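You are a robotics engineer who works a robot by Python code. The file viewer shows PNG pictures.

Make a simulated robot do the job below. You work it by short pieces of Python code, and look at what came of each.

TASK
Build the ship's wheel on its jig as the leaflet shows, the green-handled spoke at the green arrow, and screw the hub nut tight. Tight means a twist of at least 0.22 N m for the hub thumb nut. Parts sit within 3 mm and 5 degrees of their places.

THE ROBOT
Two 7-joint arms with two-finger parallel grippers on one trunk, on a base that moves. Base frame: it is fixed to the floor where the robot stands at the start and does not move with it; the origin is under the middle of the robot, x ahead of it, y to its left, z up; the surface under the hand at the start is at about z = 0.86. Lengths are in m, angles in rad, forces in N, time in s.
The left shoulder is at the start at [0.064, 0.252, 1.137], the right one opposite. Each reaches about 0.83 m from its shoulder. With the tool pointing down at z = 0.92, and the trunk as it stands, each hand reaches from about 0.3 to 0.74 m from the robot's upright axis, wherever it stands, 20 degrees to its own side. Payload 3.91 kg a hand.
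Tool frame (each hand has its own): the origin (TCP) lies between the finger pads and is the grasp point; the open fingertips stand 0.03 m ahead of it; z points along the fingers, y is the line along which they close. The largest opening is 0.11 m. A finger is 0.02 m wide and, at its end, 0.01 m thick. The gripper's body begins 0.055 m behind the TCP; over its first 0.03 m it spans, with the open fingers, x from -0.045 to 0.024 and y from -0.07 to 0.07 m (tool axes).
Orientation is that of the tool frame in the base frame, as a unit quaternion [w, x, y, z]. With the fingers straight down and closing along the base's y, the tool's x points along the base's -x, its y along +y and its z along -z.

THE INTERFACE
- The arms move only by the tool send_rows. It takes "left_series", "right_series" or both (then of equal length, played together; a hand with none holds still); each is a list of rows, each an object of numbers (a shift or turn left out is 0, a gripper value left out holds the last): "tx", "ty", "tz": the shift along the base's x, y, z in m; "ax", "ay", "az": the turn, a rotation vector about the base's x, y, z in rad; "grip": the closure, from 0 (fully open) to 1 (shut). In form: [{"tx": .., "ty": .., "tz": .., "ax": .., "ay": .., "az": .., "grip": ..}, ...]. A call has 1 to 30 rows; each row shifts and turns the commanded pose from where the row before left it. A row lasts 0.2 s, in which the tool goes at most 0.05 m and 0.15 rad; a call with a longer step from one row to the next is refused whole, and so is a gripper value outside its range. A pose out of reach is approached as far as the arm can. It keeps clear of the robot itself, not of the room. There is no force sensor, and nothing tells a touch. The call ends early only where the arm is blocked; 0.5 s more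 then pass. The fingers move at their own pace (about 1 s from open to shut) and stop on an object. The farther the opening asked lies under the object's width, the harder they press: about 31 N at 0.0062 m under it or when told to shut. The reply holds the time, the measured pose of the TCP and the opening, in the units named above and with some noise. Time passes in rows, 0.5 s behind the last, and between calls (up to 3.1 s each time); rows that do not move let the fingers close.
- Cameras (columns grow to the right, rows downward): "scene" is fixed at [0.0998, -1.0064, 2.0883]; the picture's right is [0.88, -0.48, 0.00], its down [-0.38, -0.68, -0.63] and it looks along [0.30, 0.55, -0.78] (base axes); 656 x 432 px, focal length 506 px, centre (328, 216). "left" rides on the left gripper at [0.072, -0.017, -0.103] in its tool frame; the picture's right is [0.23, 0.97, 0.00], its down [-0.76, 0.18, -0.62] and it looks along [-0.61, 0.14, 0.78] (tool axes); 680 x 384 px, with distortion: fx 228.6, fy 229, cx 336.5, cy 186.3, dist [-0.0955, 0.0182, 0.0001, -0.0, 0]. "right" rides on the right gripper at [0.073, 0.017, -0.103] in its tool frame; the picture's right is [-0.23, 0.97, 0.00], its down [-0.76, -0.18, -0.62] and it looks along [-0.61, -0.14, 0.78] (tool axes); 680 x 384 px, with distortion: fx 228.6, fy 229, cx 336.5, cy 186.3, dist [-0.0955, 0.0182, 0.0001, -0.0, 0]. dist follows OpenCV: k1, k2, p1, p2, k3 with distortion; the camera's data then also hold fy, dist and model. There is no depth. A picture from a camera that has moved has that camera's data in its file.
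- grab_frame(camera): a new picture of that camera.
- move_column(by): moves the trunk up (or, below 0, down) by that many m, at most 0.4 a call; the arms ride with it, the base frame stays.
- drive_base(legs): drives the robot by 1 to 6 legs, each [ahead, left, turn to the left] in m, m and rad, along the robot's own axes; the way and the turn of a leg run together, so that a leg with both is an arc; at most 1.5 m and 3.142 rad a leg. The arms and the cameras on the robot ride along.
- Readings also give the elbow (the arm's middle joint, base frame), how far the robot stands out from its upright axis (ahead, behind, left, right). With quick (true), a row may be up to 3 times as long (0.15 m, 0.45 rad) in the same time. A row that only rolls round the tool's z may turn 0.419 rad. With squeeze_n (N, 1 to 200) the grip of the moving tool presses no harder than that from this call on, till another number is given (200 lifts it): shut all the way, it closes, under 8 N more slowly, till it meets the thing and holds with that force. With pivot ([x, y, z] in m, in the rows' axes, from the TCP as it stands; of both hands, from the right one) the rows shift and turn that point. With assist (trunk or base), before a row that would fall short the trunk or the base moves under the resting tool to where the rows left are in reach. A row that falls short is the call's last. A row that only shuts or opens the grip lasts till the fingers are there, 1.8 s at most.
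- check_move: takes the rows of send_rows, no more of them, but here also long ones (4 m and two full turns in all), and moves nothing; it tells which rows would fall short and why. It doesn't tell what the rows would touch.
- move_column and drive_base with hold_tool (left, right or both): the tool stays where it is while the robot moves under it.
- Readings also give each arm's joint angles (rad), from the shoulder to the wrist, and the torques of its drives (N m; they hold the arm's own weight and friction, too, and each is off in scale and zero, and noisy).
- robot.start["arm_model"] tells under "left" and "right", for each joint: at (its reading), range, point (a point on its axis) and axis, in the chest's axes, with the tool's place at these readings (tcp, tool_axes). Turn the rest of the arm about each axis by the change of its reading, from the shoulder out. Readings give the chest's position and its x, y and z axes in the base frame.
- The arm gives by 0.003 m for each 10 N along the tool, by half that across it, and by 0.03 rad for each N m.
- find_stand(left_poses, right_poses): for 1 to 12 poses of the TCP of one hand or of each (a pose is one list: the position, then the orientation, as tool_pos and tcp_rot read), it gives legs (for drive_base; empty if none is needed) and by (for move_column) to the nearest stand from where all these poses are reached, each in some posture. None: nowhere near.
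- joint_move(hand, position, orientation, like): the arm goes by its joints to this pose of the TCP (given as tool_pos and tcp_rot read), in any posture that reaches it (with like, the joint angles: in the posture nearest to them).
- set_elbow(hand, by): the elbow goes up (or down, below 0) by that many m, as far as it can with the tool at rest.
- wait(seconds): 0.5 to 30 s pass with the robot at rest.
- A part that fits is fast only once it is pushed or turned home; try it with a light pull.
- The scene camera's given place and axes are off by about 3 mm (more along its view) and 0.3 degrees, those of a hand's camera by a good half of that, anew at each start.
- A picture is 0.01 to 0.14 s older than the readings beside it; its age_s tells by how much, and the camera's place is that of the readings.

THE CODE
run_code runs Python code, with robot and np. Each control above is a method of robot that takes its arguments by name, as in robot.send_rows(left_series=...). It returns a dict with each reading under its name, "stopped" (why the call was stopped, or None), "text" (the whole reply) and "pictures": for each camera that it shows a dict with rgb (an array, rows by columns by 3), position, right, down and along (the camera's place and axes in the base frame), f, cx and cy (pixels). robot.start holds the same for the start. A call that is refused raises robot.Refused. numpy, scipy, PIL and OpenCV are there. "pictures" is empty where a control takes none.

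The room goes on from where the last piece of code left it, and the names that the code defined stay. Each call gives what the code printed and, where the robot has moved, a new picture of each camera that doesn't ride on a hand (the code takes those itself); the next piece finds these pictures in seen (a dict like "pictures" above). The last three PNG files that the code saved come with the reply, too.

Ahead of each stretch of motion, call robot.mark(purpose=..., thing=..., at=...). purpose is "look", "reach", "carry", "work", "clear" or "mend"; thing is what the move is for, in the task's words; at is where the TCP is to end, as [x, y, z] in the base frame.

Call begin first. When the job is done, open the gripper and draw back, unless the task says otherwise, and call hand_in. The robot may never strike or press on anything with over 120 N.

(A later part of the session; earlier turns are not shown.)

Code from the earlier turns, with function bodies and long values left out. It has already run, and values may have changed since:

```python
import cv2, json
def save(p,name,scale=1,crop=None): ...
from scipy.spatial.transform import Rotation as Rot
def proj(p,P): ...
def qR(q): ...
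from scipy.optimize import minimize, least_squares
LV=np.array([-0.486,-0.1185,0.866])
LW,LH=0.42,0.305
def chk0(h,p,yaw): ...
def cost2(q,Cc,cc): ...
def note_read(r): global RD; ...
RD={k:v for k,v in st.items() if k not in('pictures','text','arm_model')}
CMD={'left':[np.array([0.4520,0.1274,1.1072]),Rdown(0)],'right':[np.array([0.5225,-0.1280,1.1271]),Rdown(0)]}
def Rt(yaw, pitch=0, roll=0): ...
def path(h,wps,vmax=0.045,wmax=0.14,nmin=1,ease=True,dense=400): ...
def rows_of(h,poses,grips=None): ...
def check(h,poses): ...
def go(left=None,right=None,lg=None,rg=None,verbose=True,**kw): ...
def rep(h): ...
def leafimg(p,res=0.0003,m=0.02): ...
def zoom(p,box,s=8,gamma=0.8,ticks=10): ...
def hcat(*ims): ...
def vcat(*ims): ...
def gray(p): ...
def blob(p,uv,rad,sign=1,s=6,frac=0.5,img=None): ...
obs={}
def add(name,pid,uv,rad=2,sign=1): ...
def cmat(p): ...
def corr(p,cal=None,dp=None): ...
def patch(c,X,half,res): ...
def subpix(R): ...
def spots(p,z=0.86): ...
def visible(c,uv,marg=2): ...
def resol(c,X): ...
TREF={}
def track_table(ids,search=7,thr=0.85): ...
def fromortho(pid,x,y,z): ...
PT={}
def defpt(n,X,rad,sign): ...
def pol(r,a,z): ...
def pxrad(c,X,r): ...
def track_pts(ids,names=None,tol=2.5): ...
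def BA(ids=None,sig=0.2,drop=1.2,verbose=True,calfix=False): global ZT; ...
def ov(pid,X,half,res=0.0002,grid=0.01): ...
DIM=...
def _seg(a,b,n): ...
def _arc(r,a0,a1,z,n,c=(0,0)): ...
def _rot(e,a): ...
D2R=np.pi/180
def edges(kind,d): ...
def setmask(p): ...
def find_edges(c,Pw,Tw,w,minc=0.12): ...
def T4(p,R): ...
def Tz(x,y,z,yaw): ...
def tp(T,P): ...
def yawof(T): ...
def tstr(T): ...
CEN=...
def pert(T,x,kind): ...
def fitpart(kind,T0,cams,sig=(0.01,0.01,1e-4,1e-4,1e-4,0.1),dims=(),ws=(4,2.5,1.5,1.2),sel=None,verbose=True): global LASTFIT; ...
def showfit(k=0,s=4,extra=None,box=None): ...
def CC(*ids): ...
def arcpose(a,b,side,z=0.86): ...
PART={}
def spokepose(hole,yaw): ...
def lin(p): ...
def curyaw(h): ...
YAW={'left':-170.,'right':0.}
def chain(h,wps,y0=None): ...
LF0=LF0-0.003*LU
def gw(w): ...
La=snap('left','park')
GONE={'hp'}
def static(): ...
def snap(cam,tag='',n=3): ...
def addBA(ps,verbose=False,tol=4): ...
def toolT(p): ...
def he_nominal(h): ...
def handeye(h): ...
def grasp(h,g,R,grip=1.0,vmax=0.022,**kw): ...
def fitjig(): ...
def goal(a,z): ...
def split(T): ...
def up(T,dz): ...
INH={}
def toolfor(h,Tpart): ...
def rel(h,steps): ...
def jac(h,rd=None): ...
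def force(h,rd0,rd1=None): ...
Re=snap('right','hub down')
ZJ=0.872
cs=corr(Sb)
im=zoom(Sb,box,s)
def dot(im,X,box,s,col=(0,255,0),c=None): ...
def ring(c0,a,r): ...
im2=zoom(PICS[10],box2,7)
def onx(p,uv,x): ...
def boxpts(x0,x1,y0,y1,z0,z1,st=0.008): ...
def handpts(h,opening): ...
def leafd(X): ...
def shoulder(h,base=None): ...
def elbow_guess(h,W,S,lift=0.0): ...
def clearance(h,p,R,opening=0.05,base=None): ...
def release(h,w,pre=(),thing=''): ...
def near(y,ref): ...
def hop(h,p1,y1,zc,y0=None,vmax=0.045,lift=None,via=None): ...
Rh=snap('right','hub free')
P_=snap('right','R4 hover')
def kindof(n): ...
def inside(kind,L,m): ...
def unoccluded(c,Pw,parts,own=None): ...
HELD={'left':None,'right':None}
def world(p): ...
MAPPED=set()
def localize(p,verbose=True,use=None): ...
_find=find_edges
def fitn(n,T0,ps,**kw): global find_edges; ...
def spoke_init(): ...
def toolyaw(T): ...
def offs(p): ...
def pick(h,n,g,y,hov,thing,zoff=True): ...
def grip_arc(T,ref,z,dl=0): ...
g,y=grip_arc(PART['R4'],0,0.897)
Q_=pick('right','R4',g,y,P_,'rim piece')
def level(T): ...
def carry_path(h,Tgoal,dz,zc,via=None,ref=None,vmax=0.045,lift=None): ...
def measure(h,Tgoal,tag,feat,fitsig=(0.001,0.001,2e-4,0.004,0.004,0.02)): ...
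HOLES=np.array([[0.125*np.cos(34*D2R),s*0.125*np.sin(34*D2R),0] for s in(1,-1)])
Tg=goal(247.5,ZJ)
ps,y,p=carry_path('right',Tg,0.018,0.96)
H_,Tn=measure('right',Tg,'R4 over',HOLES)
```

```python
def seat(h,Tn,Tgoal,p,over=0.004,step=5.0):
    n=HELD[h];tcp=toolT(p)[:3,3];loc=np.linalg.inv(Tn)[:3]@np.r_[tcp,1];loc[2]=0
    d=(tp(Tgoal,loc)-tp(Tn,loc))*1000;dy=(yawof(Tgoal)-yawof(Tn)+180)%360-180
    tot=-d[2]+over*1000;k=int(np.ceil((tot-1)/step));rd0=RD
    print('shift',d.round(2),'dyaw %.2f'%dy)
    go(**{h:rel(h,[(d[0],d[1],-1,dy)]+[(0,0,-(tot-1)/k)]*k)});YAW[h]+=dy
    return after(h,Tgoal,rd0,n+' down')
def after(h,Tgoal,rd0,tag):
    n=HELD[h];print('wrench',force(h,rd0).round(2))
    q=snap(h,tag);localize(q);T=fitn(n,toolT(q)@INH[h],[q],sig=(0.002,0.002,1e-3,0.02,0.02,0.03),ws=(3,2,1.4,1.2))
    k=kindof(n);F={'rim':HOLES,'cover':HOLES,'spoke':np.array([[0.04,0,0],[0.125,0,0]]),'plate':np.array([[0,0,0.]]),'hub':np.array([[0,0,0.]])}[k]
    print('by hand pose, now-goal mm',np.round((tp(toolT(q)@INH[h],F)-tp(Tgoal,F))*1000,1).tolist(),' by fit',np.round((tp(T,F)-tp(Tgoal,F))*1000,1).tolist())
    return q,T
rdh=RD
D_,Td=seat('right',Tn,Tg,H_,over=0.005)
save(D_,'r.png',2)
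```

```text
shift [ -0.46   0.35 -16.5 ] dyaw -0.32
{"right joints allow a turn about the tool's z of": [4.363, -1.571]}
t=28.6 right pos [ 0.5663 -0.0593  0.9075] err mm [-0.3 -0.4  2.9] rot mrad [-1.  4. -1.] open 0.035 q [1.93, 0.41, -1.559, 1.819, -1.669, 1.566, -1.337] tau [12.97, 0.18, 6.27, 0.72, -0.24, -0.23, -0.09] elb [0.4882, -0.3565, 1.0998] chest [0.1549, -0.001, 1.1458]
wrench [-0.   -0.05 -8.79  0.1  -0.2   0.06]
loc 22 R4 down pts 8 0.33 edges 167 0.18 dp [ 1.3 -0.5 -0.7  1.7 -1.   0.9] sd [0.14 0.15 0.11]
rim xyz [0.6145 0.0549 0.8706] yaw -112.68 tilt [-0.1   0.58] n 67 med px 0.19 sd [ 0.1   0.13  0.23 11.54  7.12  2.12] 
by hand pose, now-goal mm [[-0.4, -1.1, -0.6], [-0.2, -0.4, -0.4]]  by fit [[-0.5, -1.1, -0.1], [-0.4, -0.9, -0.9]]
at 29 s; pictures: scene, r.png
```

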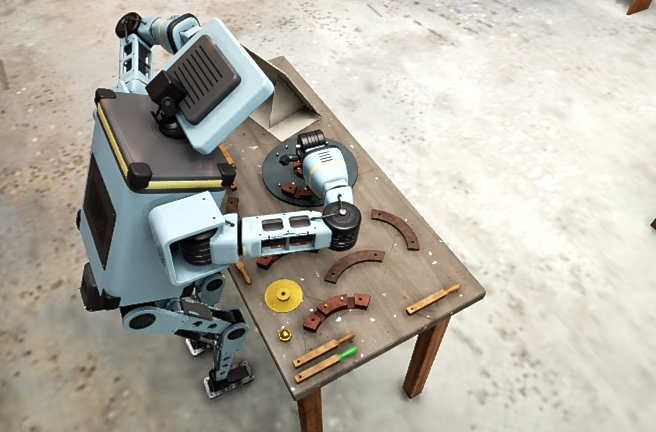

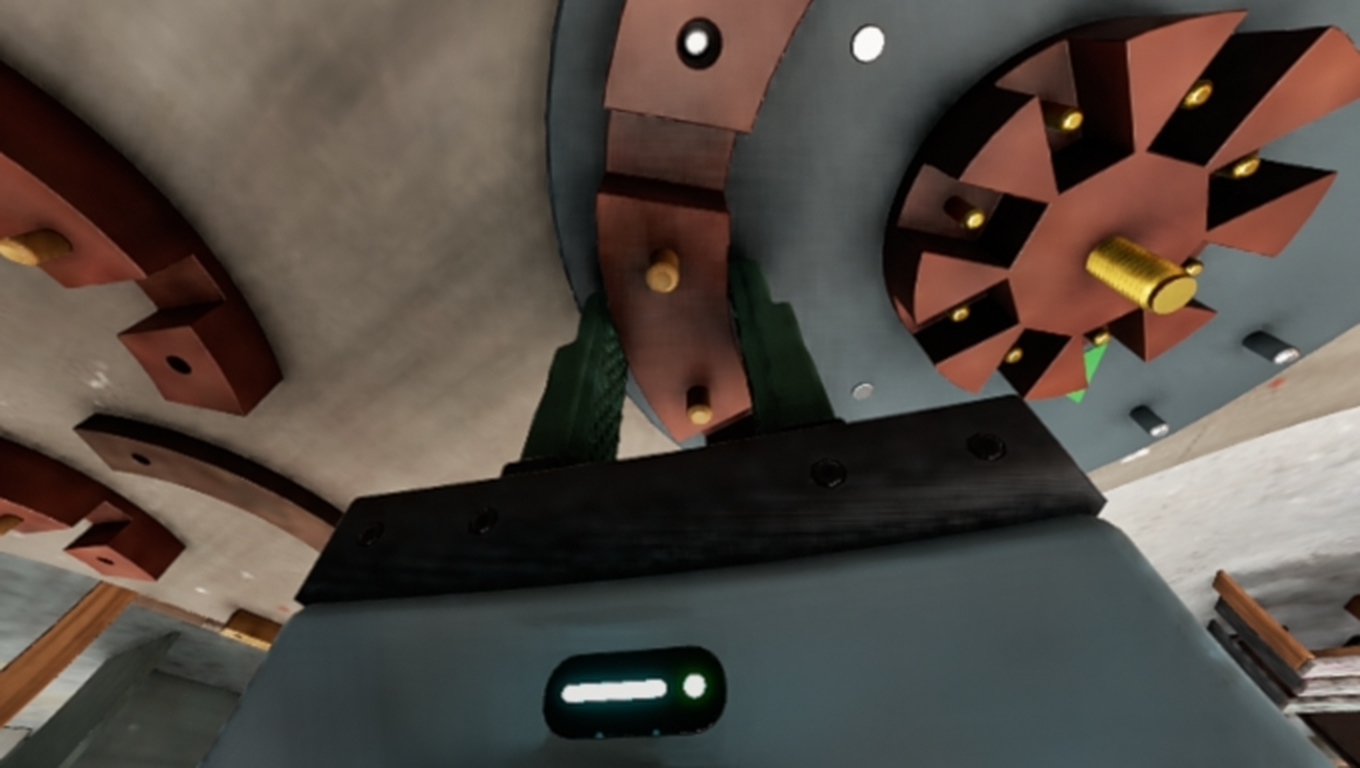

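```python
def letgo(h,w,T,thing,back=2.5):
    n=HELD[h];release(h,w,[(0,0,back)],thing);HELD[h]=None;PART[n]=T
    p=snap(h,n+' free');localize(p);return p
def reach(h,g,y,zc,thing,zg,tag,**kw):
    ps=hop(h,g,y,zc,**kw);t=check(h,ps);print(len(ps),t);assert 'every row' in t
    robot.mark(purpose='reach',thing=thing,at=[float(g[0]),float(g[1]),zg]);go(**{h:ps});YAW[h]=y
    p=snap(h,tag);localize(p);return p
MAPPED.discard('hub')
F_=letgo('right',0.046,level(Td),'rim piece')
for p in(Rh,H_,D_,F_): localize(p)
PART['hub']=fitn('hub',Tz(0.615,0.0555,ZJ,0.1),[Rh,H_,D_,F_],dims=('R','r0','w','h'))
PART['R4']=fitn('R4',Tg,[F_])
g,y=grip_arc(PART['R3'],0,0.937)
P_=reach('right',g,y,0.975,'rim piece',0.897,'R3 hover')
print(tstr(PART['R3']));PART['R3']=fitn('R3',PART['R3'],[P_],ws=(6,4,2.5,1.5,1.2))
save(P_,'r.png',2)
```

```text
{"right joints allow a turn about the tool's z of": [4.363, -1.571]}
t=29.4 right pos [ 0.5669 -0.0585  0.9055] err mm [ 0.3  0.4 -1.6] rot mrad [-4. -1. -1.] open 0.0459 q [1.93, 0.41, -1.564, 1.82, -1.679, 1.566, -1.333] tau [15.31, 0.52, 9.19, 1.69, -0.09, -0.09, 0.07] elb [0.4886, -0.3578, 1.104] chest [0.1551, -0.0009, 1.1456]
loc 23 R4 free pts 9 0.20 edges 0 0.00 dp [ 0.  -1.   0.2  0.4 -0.5  0.3] sd [0.15 0.16 0.15]
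loc 18 hub free pts 6 0.03 edges 0 0.00 dp [-0.2 -0.6 -0.8 -0.5  0.1  0.8] sd [0.16 0.15 0.17]
loc 21 R4 over pts 11 0.21 edges 0 0.00 dp [-0.2 -1.1  0.8  0.9 -1.2 -0.9] sd [0.17 0.15 0.14]
loc 22 R4 down pts 8 0.13 edges 0 0.00 dp [ 1.4 -0.1 -0.4  2.2 -1.   1. ] sd [0.14 0.16 0.15]
loc 23 R4 free pts 9 0.19 edges 0 0.00 dp [ 0.  -1.   0.2  0.4 -0.5  0.3] sd [0.15 0.16 0.15]
hub xyz [0.6147 0.0555 0.872 ] yaw 0.23 tilt [-0.  0.] n 657 med px 0.19 sd [0.06 0.04 0.1  0.1  0.1  0.53] {'R': np.float64(0.05472), 'r0': np.float64(0.0264), 'w': np.float64(0.00951), 'h': np.float64(0.02507)}
rim xyz [0.6143 0.0556 0.8721] yaw -112.61 tilt [-0.  0.] n 91 med px 0.22 sd [0.06 0.06 0.09 0.1  0.1  1.21] 
12 every row is in reach
{"right joints allow a turn about the tool's z of": [5.411, -0.524]}
t=32.1 right pos [ 0.4315 -0.4307  0.9363] err mm [ 1.3 -1.4 -0.7] rot mrad [ 0.  2. -1.] open 0.0459 q [1.859, 1.688, -1.449, 2.313, -1.592, 1.517, -2.452] tau [4.65, 1.92, 7.79, 0.91, -0.04, 0.0, 0.03] elb [0.1629, -0.5859, 1.1428] chest [0.1548, -0.0003, 1.1468]
loc 24 R3 hover pts 10 0.08 edges 0 0.00 dp [ 0.3 -0.1  0.8 -0.2  0.2  0.4] sd [0.16 0.16 0.14]
xyz [ 0.4227 -0.5538  0.86  ] yaw 86.53 tilt [0. 0.]
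rim xyz [ 0.4226 -0.5539  0.86  ] yaw 86.59 tilt [ 0. -0.] n 146 med px 0.23 sd [0.07 0.06 0.09 0.1  0.1  1.01]
at 32 s; pictures: scene, r.png
```

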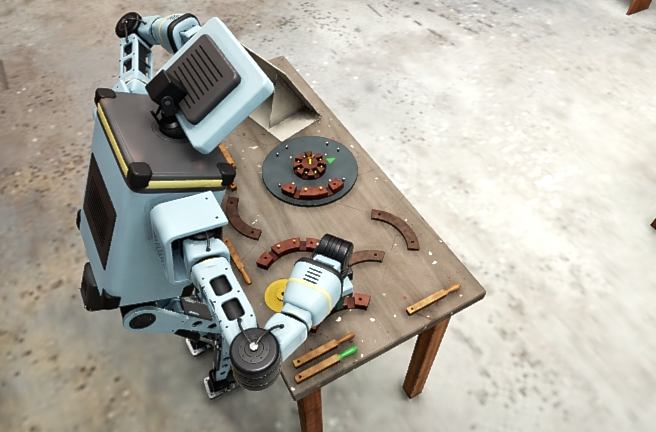

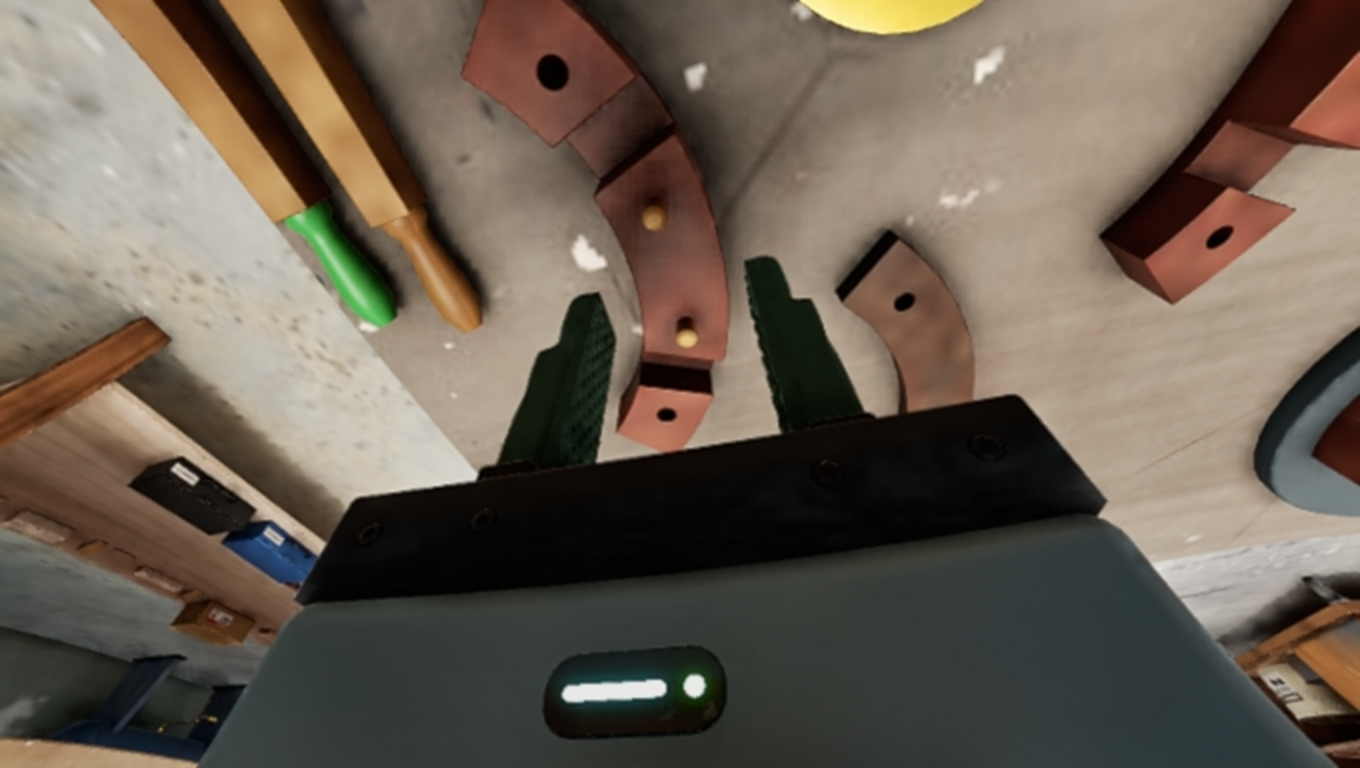

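```python
DIM['hub'].update(R=0.0547,r0=0.0264,w=0.0095,h=0.0251);MAPPED|={'hub','R4'}
g,y=grip_arc(PART['R3'],0,0.897)
Q_=pick('right','R3',g,y,P_,'rim piece');im1=showfit(0,3)
def carry(h,Tgoal,dz,zc,thing,out=0.0,tail=(),via=None,ref=None,run=True,**kw):
    Th=Tgoal@Tz(out,0,0,0)
    ps,y,p=carry_path(h,Th,dz+sum(tail),zc,via=via,ref=ref,**kw)
    for t in tail: ps.append((ps[-1][0]-[0,0,t],ps[-1][1]))
    t=check(h,ps);op=RD[h+'_opening'];cl=[clearance(h,a,b,op+0.012) for a,b in ps]
    print(len(ps),'yaw %.1f'%y,ps[-1][0],t,{k:min(c[k] for c in cl) for k in('hand','wrist','fore')},'reach',max(c['reach'] for c in cl))
    if run:
        assert 'every row' in t
        robot.mark(purpose='carry',thing=thing,at=split(toolfor(h,Tgoal))[0].tolist());go(**{h:ps});YAW[h]=y
    return ps
Tg=goal(337.5,ZJ)
ps=carry('right',Tg,0.018,0.972,'rim piece',out=0.004,tail=(0.009,0.009),ref=-112)
H_,Tn=measure('right',Tg,'R3 over',HOLES)
save(H_,'r.png',2);save(hcat(im1,showfit(0,3)),'a.png')
```

```text
offset [ 1.3 -1.2 -0.6] [ 0.6  0.5 -0.3]
{"right joints allow a turn about the tool's z of": [5.411, -0.524]}
t=34.0 right pos [ 0.4292 -0.4289  0.8966] err mm [ 0.5 -0.7 -0.7] rot mrad [0. 0. 1.] open 0.0348 q [1.791, 1.682, -1.504, 2.311, -1.676, 1.415, -2.443] tau [4.82, 3.12, 7.63, 1.41, -0.07, -0.18, 0.07] elb [0.1708, -0.5873, 1.1373] chest [0.1564, 0.0004, 1.1433]
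loc 25 R3 held pts 6 0.11 edges 0 0.00 dp [-0.3 -1.   0.2 -0.8  0.8 -1.1] sd [0.16 0.2  0.18]
rim xyz [ 0.4231 -0.5534  0.8601] yaw 86.76 tilt [-0.05  0.01] n 96 med px 0.21 sd [0.07 0.08 0.15 1.96 1.72 1.38] 
before xyz [ 0.4226 -0.5539  0.86  ] yaw 86.59 tilt [ 0. -0.]
grip point in tool [-0.42  1.18 10.4 ] xyz [-0.0007 -0.1238  0.0365] yaw 89.87 tilt [ 0.02 -0.03] tool xyz [ 0.4296 -0.4298  0.8965] yaw 176.62 tilt [ 0.03 -0.04]
19 yaw -112.7 [0.733  0.0072 0.9264] every row is in reach {'hand': 0.166, 'wrist': 0.206, 'fore': 0.23} reach 0.616
{"right joints allow a turn about the tool's z of": [3.316, -2.618]}
t=38.2 right pos [0.7339 0.0068 0.9247] err mm [ 0.9 -0.4 -1.7] rot mrad [-1.  2.  0.] open 0.0348 q [1.984, -0.072, -1.536, 0.752, -1.637, 1.56, -0.349] tau [18.73, 0.15, 6.55, 1.33, 0.01, -0.07, 0.0] elb [0.5038, -0.1995, 1.1188] chest [0.155, -0.0007, 1.1464]
loc 26 R3 over pts 7 0.49 edges 187 0.22 dp [ 0.2 -0.7 -0.3  0.2  0.9 -0.3] sd [0.15 0.17 0.17]
rim xyz [0.6191 0.0542 0.8881] yaw -22.79 tilt [0.04 0.38] n 74 med px 0.17 sd [0.11 0.05 0.15 2.76 3.77 1.7 ] 
slip mm [[-0.09, 0.09, 0.27], [-0.09, -0.18, -0.26]]
feature error mm (goal-now) [[-4.36, 2.17, -15.87], [-3.97, 2.0, -16.78]] dyaw 0.17
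at 38 s; pictures: scene, r.png, a.png
```

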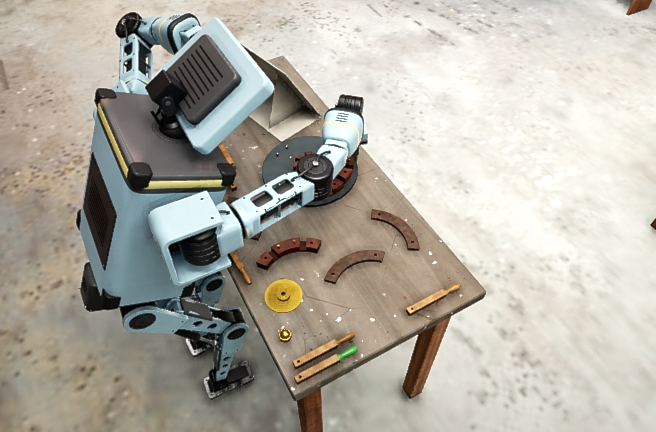

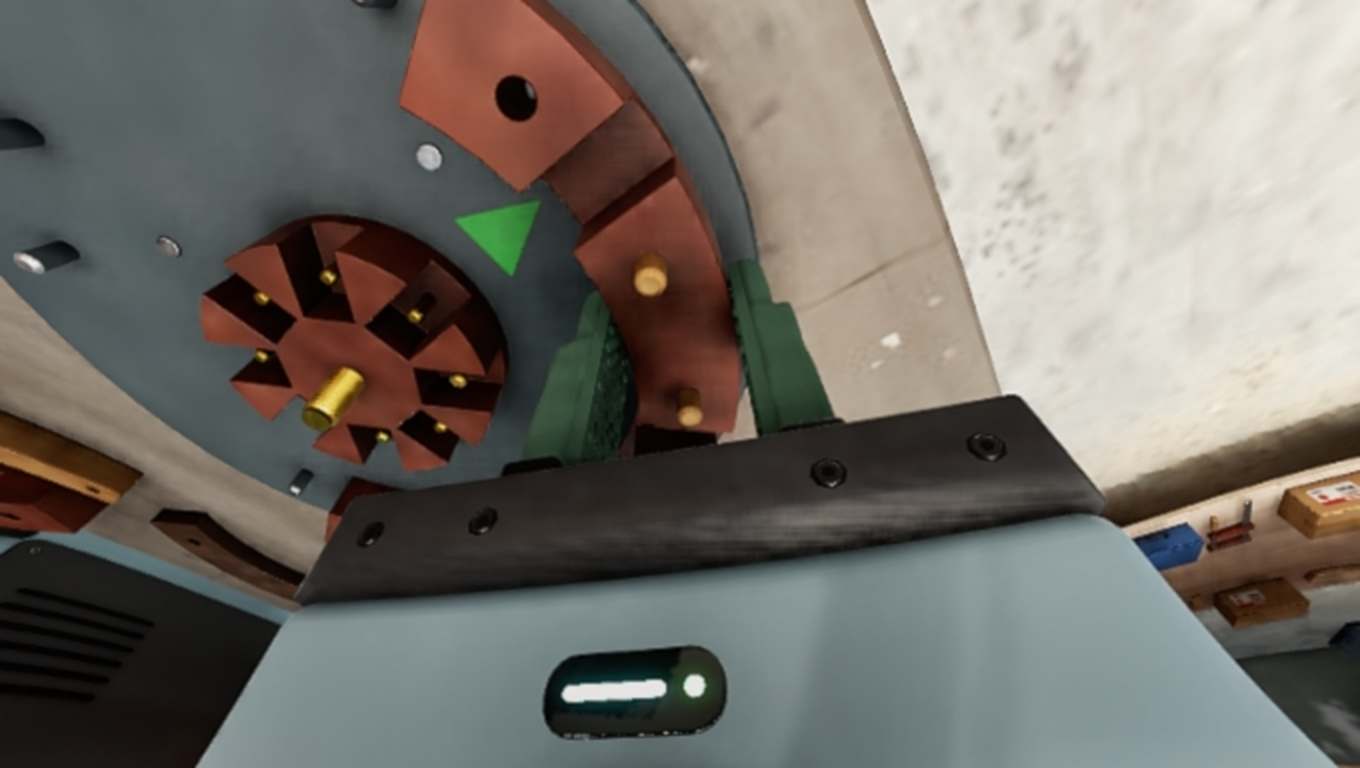

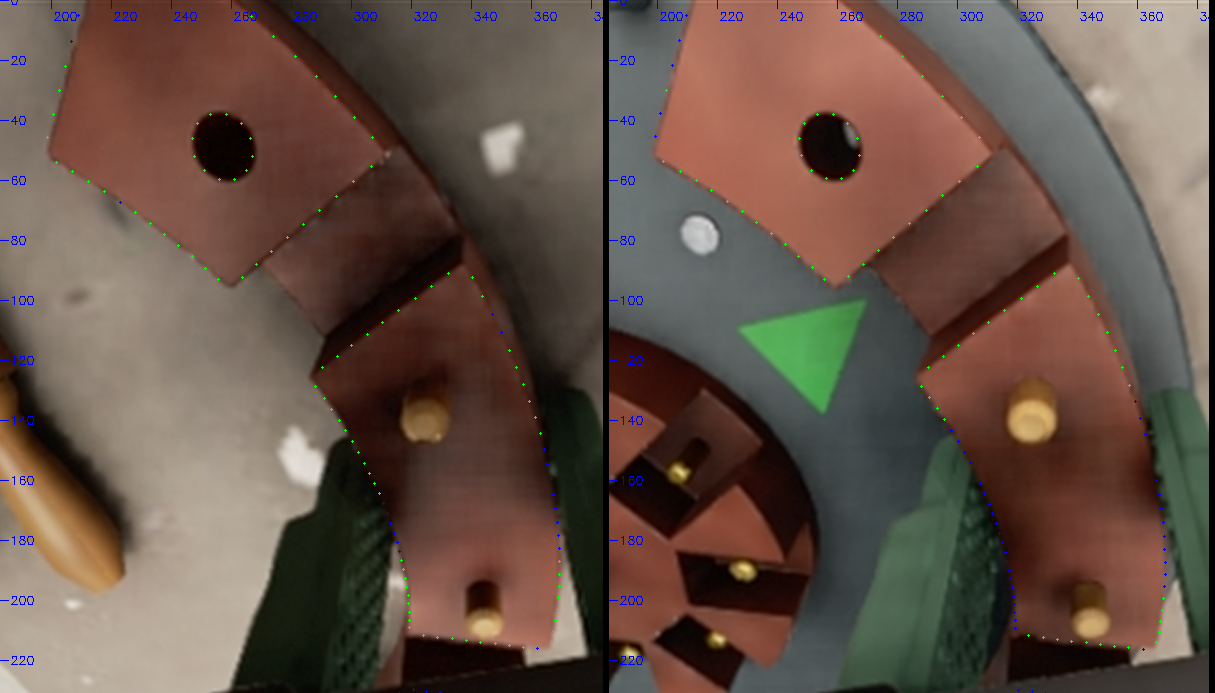

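```python
c_=corr(H_);print(proj(c_,PT['J0a']),{n:(proj(c_,PT[n])-obs[n][H_['id']]).round(2) for n in obs if H_['id'] in obs[n] and n in PT})
def seat(h,Tn,Tgoal,p,over=0.004,step=5.5):
    n=HELD[h];tcp=toolT(p)[:3,3];loc=np.linalg.inv(Tn)[:3]@np.r_[tcp,1];loc[2]=0
    d=(tp(Tgoal,loc)-tp(Tn,loc))*1000;dy=(yawof(Tgoal)-yawof(Tn)+180)%360-180
    tot=-d[2]+over*1000;rd0=RD
    st_=[(d[0],d[1],-0.3,dy),(0,0,-2.5)] if np.hypot(d[0],d[1])>2 else [(d[0],d[1],-1,dy)]
    tot+=sum(s[2] for s in st_);k=int(np.ceil(tot/step))
    print('shift',d.round(2),'dyaw %.2f'%dy)
    go(**{h:rel(h,st_+[(0,0,-tot/k)]*k)});YAW[h]+=dy
    return after(h,Tgoal,rd0,n+' down')
D_,Td=seat('right',Tn,Tg,H_,over=0.005)
save(D_,'r.png',2)
```

```text
[264.4676  45.3024] {'t30': array([0.01, 0.52]), 'C2h0': array([0.05, 0.13]), 'S4h': array([-0.22, -0.09]), 'J1b': array([-1.53,  0.73]), 'Js1': array([-1.53,  0.64]), 'J2a': array([-0.58,  0.57]), 'Js0': array([-0.46,  0.14])}
shift [ -4.15   2.14 -16.36] dyaw 0.17
{"right joints allow a turn about the tool's z of": [3.316, -2.618]}
t=39.7 right pos [0.7285 0.0082 0.9084] err mm [-0.4 -1.2  3.4] rot mrad [ 0.  0. -3.] open 0.0348 q [1.958, -0.068, -1.546, 0.77, -1.648, 1.536, -0.333] tau [15.86, -0.57, 4.94, 1.32, 0.02, -0.19, 0.03] elb [0.5026, -0.1989, 1.1134] chest [0.1541, -0.0001, 1.145]
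wrench [ 2.09  2.54 -5.9  -0.4   0.32 -0.03]
loc 27 R3 down pts 5 0.14 edges 166 0.19 dp [-0.7  0.   0.6 -0.2  0.5 -1.1] sd [0.13 0.15 0.15]
rim xyz [0.6148 0.0558 0.8716] yaw -22.67 tilt [0.07 0.85] n 75 med px 0.14 sd [0.14 0.05 0.28 4.33 9.63 2.28] 
by hand pose, now-goal mm [[-0.0, 0.1, -0.5], [-0.1, 0.1, -0.1]]  by fit [[0.0, -0.3, -0.9], [-0.1, -0.2, 1.1]]
at 40 s; pictures: scene, r.png
```

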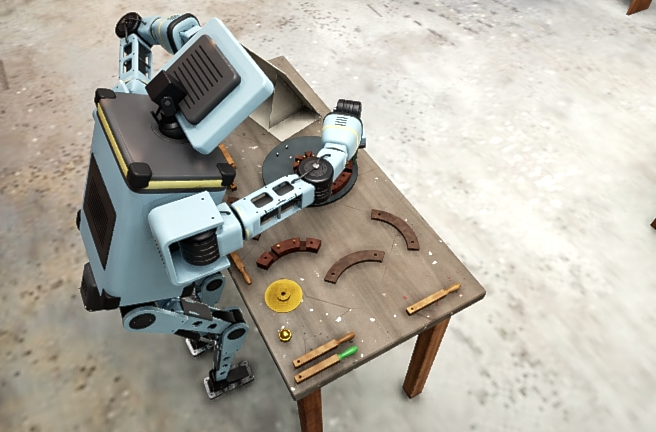

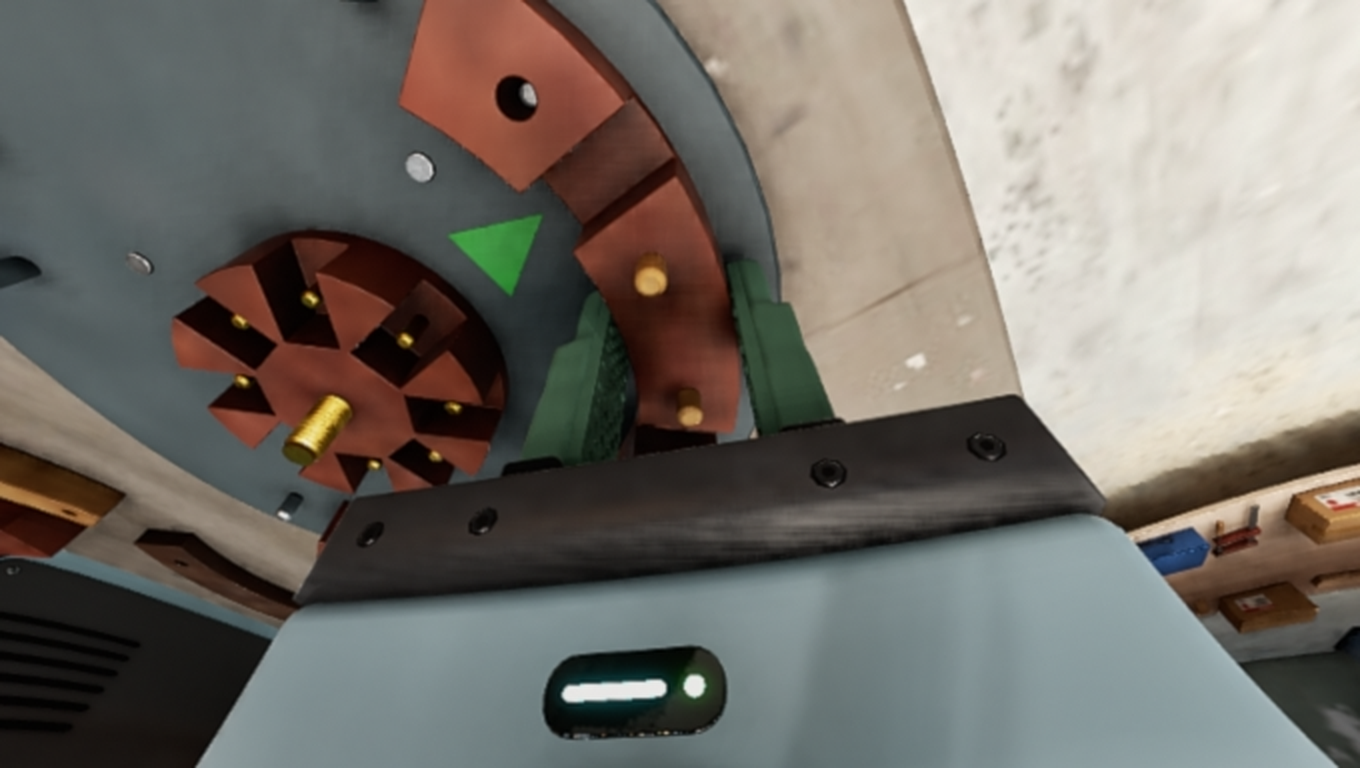

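```python
F_=letgo('right',0.046,level(Td),'rim piece')
PART['R3']=fitn('R3',Tg,[F_]);MAPPED.add('R3')
g,y=grip_arc(PART['R2'],0,0.937)
P_=reach('right',g,y,0.985,'rim piece',0.897,'R2 hover')
print(tstr(PART['R2']));PART['R2']=fitn('R2',PART['R2'],[P_],ws=(6,4,2.5,1.5,1.2))
save(P_,'r.png',2)
```

```text
{"right joints allow a turn about the tool's z of": [3.316, -2.618]}
t=40.6 right pos [0.7288 0.0086 0.9058] err mm [-0.1 -0.8 -1.7] rot mrad [ 2.  1. -0.] open 0.0459 q [1.957, -0.065, -1.546, 0.777, -1.649, 1.532, -0.335] tau [18.3, 0.21, 6.59, 1.26, 0.02, -0.04, 0.01] elb [0.5028, -0.2004, 1.1116] chest [0.1553, 0.0002, 1.1457]
loc 28 R3 free pts 5 0.11 edges 163 0.17 dp [-0.8  0.2 -0.8 -0.2  0.2 -0.8] sd [0.13 0.15 0.15]
rim xyz [0.615  0.0564 0.872 ] yaw -22.81 tilt [-0.  0.] n 96 med px 0.22 sd [0.08 0.05 0.09 0.1  0.1  1.36] 
17 right hand would fall short: row 16, 17 (row 16: joint 4 at its end (1 is at the shoulder); short by 0.023 m and 0.052 rad; the last pose is in reach with the trunk moved by 0.05 m; with assist the robot looks for a place from which the rows are in reach)
Traceback (most recent call last):
  File "code39", line 5, in <module>
    P_=reach('right',g,y,0.985,'rim piece',0.897,'R2 hover')
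  File "code36", line 6, in reach
    ps=hop(h,g,y,zc,**kw);t=check(h,ps);print(len(ps),t);assert 'every row' in t
                                                                ^^^^^^^^^^^^^^^^
AssertionError
at 41 s; pictures: scene
```

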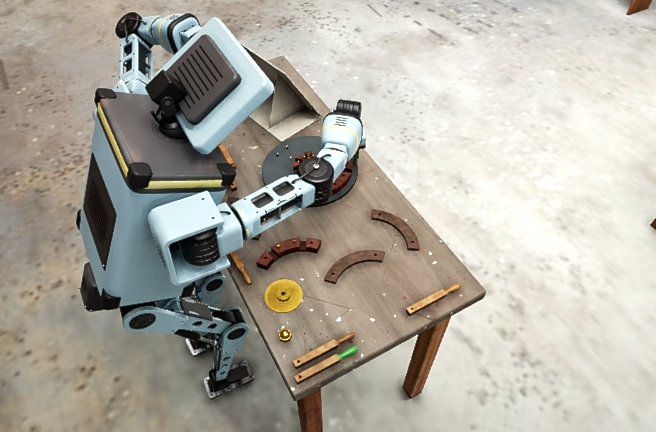

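```python
def drive(dx,dy,hold=None):
    r0=RD;kw={'hold_tool':hold} if hold else {}
    r=note_read(robot.drive_base(legs=[[dx,dy,0]],**kw))
    if r['stopped']: print('STOPPED',r['text'])
    for h in('left','right'):
        d=np.array(RD[h+'_tool_pos'])-np.array(r0[h+'_tool_pos']);dR=qR(RD[h+'_tcp_rot'])*qR(r0[h+'_tcp_rot']).inv()
        if hold not in(h,'both'):
            a=dR.as_rotvec()[2];CMD[h]=[CMD[h][0]+d*[1,1,0],Rot.from_euler('z',a)*CMD[h][1]];YAW[h]+=np.degrees(a)
        rep(h)
    print('base',RD['robot x, y, heading'])
p0=CMD['right'][0]
ps=path('right',[(p0+[-0.003,-0.002,0.055],Rt(-110)),([0.64,-0.055,0.985],Rt(-78)),([0.45,-0.19,0.97],Rt(-10))]);t=check('right',ps);print(len(ps),t);assert 'every' in t
robot.mark(purpose='reach',thing='rim piece',at=[float(g[0]),float(g[1]),0.897])
go(right=ps);YAW['right']=-10
drive(-0.05,0.13,'right')
ps=path('right',[(g+[0.003,0,0.014],Rt(y)),(g,Rt(y))],vmax=0.03);t=check('right',ps);print(len(ps),t);assert 'every' in t
go(right=ps);YAW['right']=y
P_=snap('right','R2 hover');localize(P_)
print(tstr(PART['R2']));PART['R2']=fitn('R2',PART['R2'],[P_],ws=(6,4,2.5,1.5,1.2))
save(P_,'r.png',2)
```

```text
16 every row is in reach
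{"right joints allow a turn about the tool's z of": [4.363, -1.571]}
t=44.3 right pos [ 0.4496 -0.1901  0.9686] err mm [-0.4 -0.1 -1.4] rot mrad [-2. -2.  6.] open 0.0459 q [1.983, 0.901, -1.424, 2.419, -1.518, 1.665, -1.454] tau [11.15, 0.19, 7.18, -0.21, -0.07, -0.01, -0.05] elb [0.4035, -0.4944, 1.1277] chest [0.1553, 0.0001, 1.1457]
t=47.8 left pos [0.3696 0.431  1.0802] err mm [0.3 1.6 0.2] rot mrad [0. 0. 2.] open 0.1101 q [2.644, 1.292, -1.691, 2.412, 2.028, -1.751, -0.347] tau [8.15, -5.25, 5.8, -2.41, -0.01, 0.0, -0.06] elb [0.221, 0.6907, 1.2038] chest [0.106, 0.1289, 1.1456]
t=47.8 right pos [ 0.4524 -0.1894  0.9687] err mm [ 2.4  0.6 -1.3] rot mrad [-2. -2.  6.] open 0.0459 q [1.957, 1.251, -1.401, 2.238, -1.538, 1.658, -1.984] tau [9.32, 1.0, 7.71, 0.51, 0.04, -0.05, 0.0] elb [0.2568, -0.4263, 1.13] chest [0.106, 0.1289, 1.1456]
base [0.0614, 0.1286, -0.001]
4 every row is in reach
{"right joints allow a turn about the tool's z of": [4.887, -0.873]}
t=49.0 right pos [ 0.407  -0.1952  0.9349] err mm [ 2.2  0.5 -2.1] rot mrad [0. 0. 7.] open 0.0459 q [1.869, 1.367, -1.428, 2.391, -1.614, 1.581, -2.0] tau [7.41, 1.11, 7.22, 0.27, -0.07, -0.12, -0.05] elb [0.221, -0.441, 1.1236] chest [0.106, 0.1294, 1.1456]
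loc 29 R2 hover pts 9 0.17 edges 243 0.27 dp [-0.5 -0.4  0.5  0.5 -0.4  0.4] sd [0.13 0.16 0.13]
xyz [ 0.3898 -0.3194  0.86  ] yaw 83.08 tilt [0. 0.]
rim xyz [ 0.3897 -0.3196  0.8599] yaw 83.03 tilt [ 0. -0.] n 152 med px 0.22 sd [0.06 0.06 0.09 0.1  0.1  0.96]
at 49 s; pictures: scene, r.png
```

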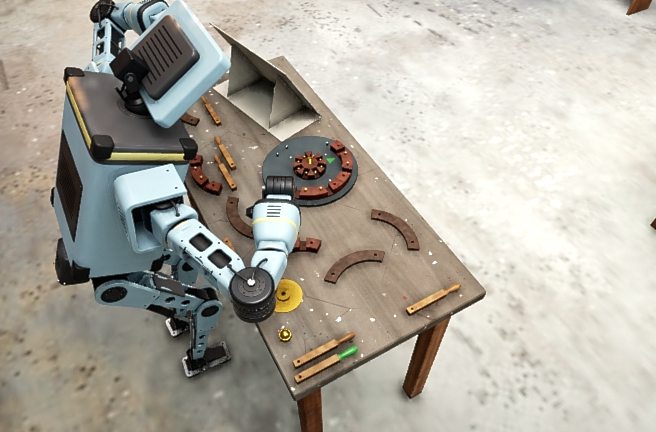

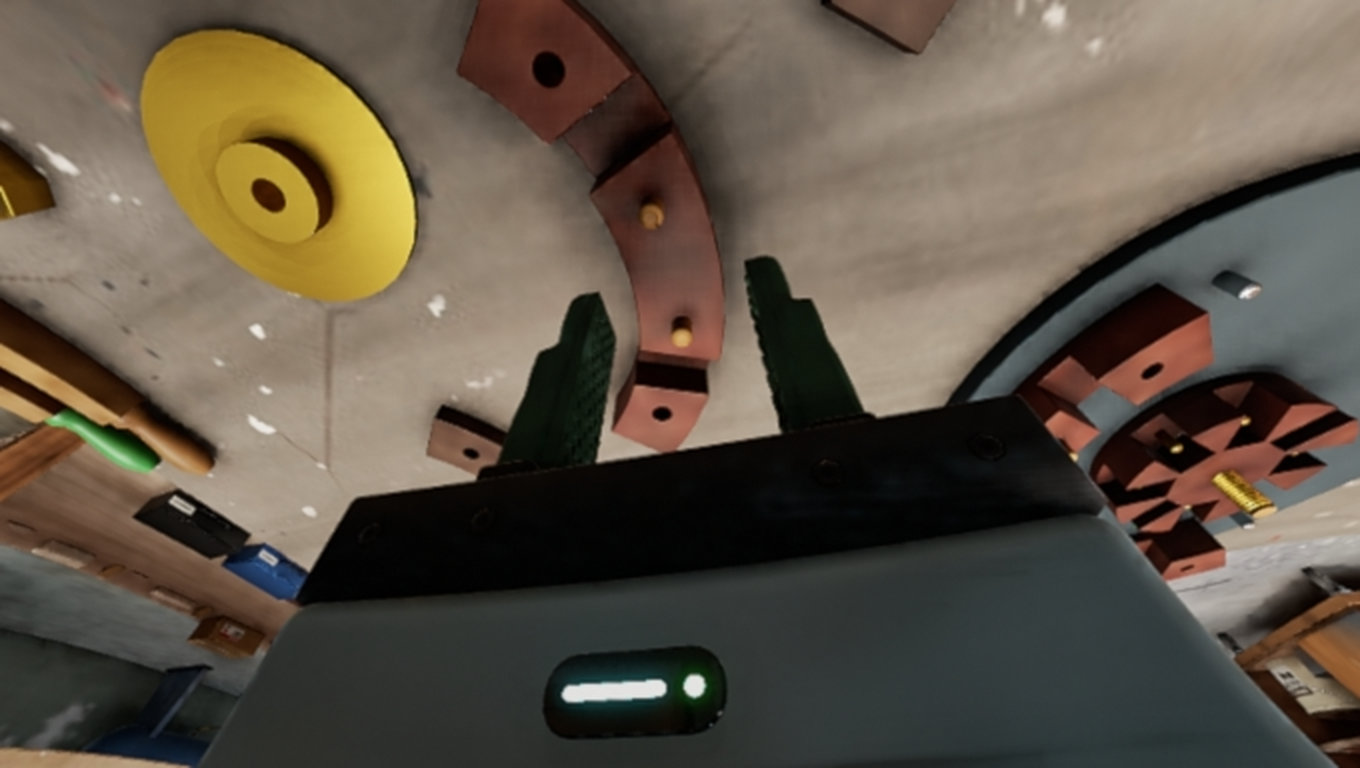

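```python
g,y=grip_arc(PART['R2'],0,0.897,-3)
Q_=pick('right','R2',g,y,P_,'rim piece')
Tg=goal(67.5,ZJ)
for off in([-0.012,0],[-0.016,-0.003],[-0.02,-0.005]):
    Th=Tg.copy();Th[:2,3]+=off
    ps=carry('right',Th,0.018,0.975,'rim piece',tail=(0.009,0.009),run=False,via=[([0.45,-0.13,0.968],-12),([0.56,0.07,0.978],-20),([0.62,0.145,0.965],-24)])
    print([tuple(clearance('right',a,b,0.046).values())[:2] for a,b in ps[-6:]])
# check the leaflet edge in the latest close picture
c_=corr(Re);im=zoom(Re,(540,100,680,260),6)
dot(im,LF0+np.outer(np.linspace(0,LH,60),LV),(540,100,680,260),6,(255,0,0),c_)
c_=corr(La);im2=zoom(La,(500,140,680,350),5)
dot(im2,LF0+np.outer(np.linspace(0,LH,30),LV),(500,140,680,350),5,(255,0,0),c_)
save(hcat(im,im2),'a.png')
```

```text
offset [ 2.3  0.1 -1.1] [-2.9 -2.1  5.4]
{"right joints allow a turn about the tool's z of": [4.887, -1.047]}
t=50.5 right pos [ 0.4124 -0.1961  0.8968] err mm [ 3.4  0.7 -0.7] rot mrad [-4.  0.  5.] open 0.0344 q [1.778, 1.349, -1.475, 2.361, -1.726, 1.503, -1.95] tau [7.41, 2.25, 7.58, 1.99, 0.09, -0.04, 0.02] elb [0.2264, -0.4415, 1.1138] chest [0.106, 0.1294, 1.1456]
loc 30 R2 held pts 2 0.03 edges 201 0.32 dp [-0.1 -0.2 -1.   0.2  0.2 -0.8] sd [0.14 0.27 0.15]
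rim xyz [ 0.3918 -0.3192  0.8597] yaw 83.69 tilt [-0.01 -0.01] n 90 med px 0.19 sd [0.05 0.11 0.15 1.96 1.72 1.59] 
before xyz [ 0.3897 -0.3196  0.8599] yaw 83.03 tilt [ 0. -0.]
grip point in tool [ 6.29  1.07 10.43] xyz [-0.0016 -0.1236  0.0368] yaw 86.37 tilt [-0.03 -0.17] tool xyz [ 0.4116 -0.197   0.8961] yaw 170.06 tilt [ 0.01 -0.16]
Traceback (most recent call last):
  File "code41", line 7, in <module>
    ps=carry('right',Th,0.018,0.975,'rim piece',tail=(0.009,0.009),run=False,via=[([0.45,-0.13,0.968],-12),([0.56,0.07,0.978],-20),([0.62,0.145,0.965],-24)])
  File "code37", line 9, in carry
    t=check(h,ps);op=RD[h+'_opening'];cl=[clearance(h,a,b,op+0.012) for a,b in ps]
                                          ~~~~~~~~~^^^^^^^^^^^^^^^^
  File "code30", line 30, in clearance
    wr=np.concatenate([ring(W+a6*s,a6,0.033) for s in(-0.036,-0.018,0,0.018,0.036)]+[[W+a6*0.047,W-a6*0.047]])
                       ~~~~^^^^^^^^^^^^^^^^^
  File "code29", line 10, in ring
    u=np.cross(a,[0.1,0.2,1]);u/=np.linalg.norm(u);v=np.cross(a,u);return c0+r*(np.outer(np.cos(t),u)+np.outer(np.sin(t),v))
                                                                                         ~~~~~~^^^
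TypeError: ufunc 'cos' not supported for the input types, and the inputs could not be safely coerced to any supported types according to the casting rule ''safe''
at 51 s; pictures: scene
```

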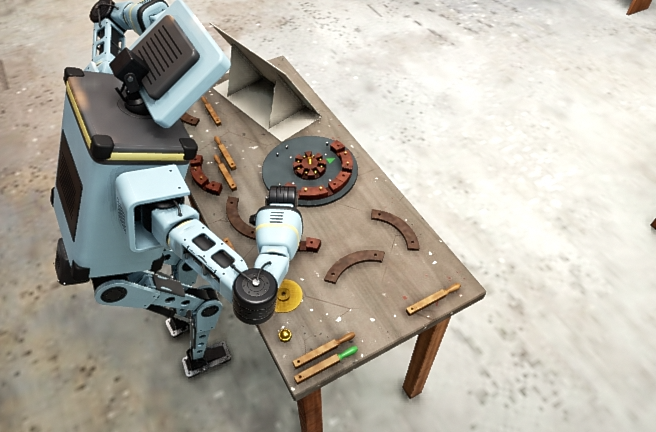

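```python
def ring(c0,a,r):
    tt=np.linspace(0,2*np.pi,40);u=np.cross(a,[0.1,0.2,1]);u/=np.linalg.norm(u);v=np.cross(a,u);return c0+r*(np.outer(np.cos(tt),u)+np.outer(np.sin(tt),v))
VIA=[([0.45,-0.13,0.968],-14),([0.56,0.06,0.978],-21),([0.625,0.142,0.968],-25)]
for off in([-0.012,0],[-0.016,-0.003],[-0.02,-0.005]):
    Th=Tg.copy();Th[:2,3]+=off
    ps=carry('right',Th,0.018,0.975,'rim piece',tail=(0.009,0.009),run=False,via=VIA)
    print([tuple(clearance('right',a,b,0.046).values())[:2] for a,b in ps[-6:]])
a,b=split(toolfor('right',Tg));print(clearance('right',a,b,0.046))
c_=corr(Re);im=zoom(Re,(540,100,680,260),6)
dot(im,LF0+np.outer(np.linspace(0,LH,60),LV),(540,100,680,260),6,(255,0,0),c_)
c_=corr(La);im2=zoom(La,(500,140,680,350),5)
dot(im2,LF0+np.outer(np.linspace(0,LH,30),LV),(500,140,680,350),5,(255,0,0),c_)
save(hcat(im,im2),'a.png')
```

```text
15 yaw -26.2 [0.6561 0.1677 0.9264] every row is in reach {'hand': 0.014, 'wrist': 0.027, 'fore': 0.077} reach 0.606
[(0.073, 0.096), (0.036, 0.052), (0.017, 0.034), (0.014, 0.029), (0.018, 0.028), (0.021, 0.027)]
15 yaw -26.2 [0.6521 0.1647 0.9264] every row is in reach {'hand': 0.019, 'wrist': 0.028, 'fore': 0.082} reach 0.601
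[(0.076, 0.1), (0.039, 0.056), (0.021, 0.035), (0.019, 0.03), (0.022, 0.029), (0.025, 0.028)]
15 yaw -26.2 [0.6481 0.1627 0.9264] every row is in reach {'hand': 0.022, 'wrist': 0.029, 'fore': 0.085} reach 0.597
[(0.08, 0.104), (0.042, 0.06), (0.024, 0.037), (0.022, 0.03), (0.025, 0.029), (0.028, 0.03)]
{'hand': 0.022, 'wrist': 0.031, 'fore': 0.073, 'reach': 0.618}
Traceback (most recent call last):
  File "code42", line 11, in <module>
    dot(im,LF0+np.outer(np.linspace(0,LH,60),LV),(540,100,680,260),6,(255,0,0),c_)
    ~~~^^^^^^^^^^^^^^^^^^^^^^^^^^^^^^^^^^^^^^^^^^^^^^^^^^^^^^^^^^^^^^^^^^^^^^^^^^^
  File "code29", line 7, in dot
    for p in np.atleast_2d(proj(c or cs,X)): cv2.circle(im,(int((p[0]-box[0])*s),int((p[1]-box[1])*s)),2,col,-1)
                                             ~~~~~~~~~~^^^^^^^^^^^^^^^^^^^^^^^^^^^^^^^^^^^^^^^^^^^^^^^^^^^^^^^^^
cv2.error: OpenCV(4.12.0) :-1: error: (-5:Bad argument) in function 'circle'
> Overload resolution failed:
>  - Can't parse 'center'. Sequence item with index 1 has a wrong type
>  - Can't parse 'center'. Sequence item with index 1 has a wrong type
at 51 s; pictures: scene
```

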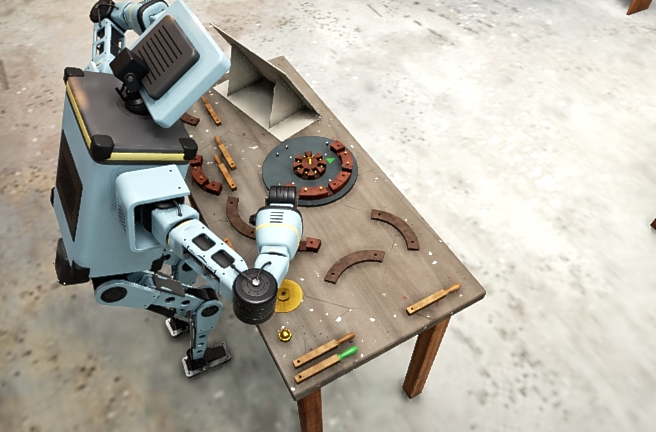

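```python
def dot(im,X,box,s,col=(0,255,0),c=None):
    for p in np.atleast_2d(proj(c or cs,X)):
        if np.abs(p).max()<3000: cv2.circle(im,(int((p[0]-box[0])*s),int((p[1]-box[1])*s)),2,col,-1)
c_=corr(Re);im=zoom(Re,(540,100,680,260),6)
dot(im,LF0+np.outer(np.linspace(0,LH,60),LV),(540,100,680,260),6,(255,0,0),c_)
c_=corr(La);im2=zoom(La,(500,140,680,350),5)
dot(im2,LF0+np.outer(np.linspace(0,LH,30),LV),(500,140,680,350),5,(255,0,0),c_)
save(hcat(im,im2),'a.png')
```

```text
at 51 s; pictures: a.png
```

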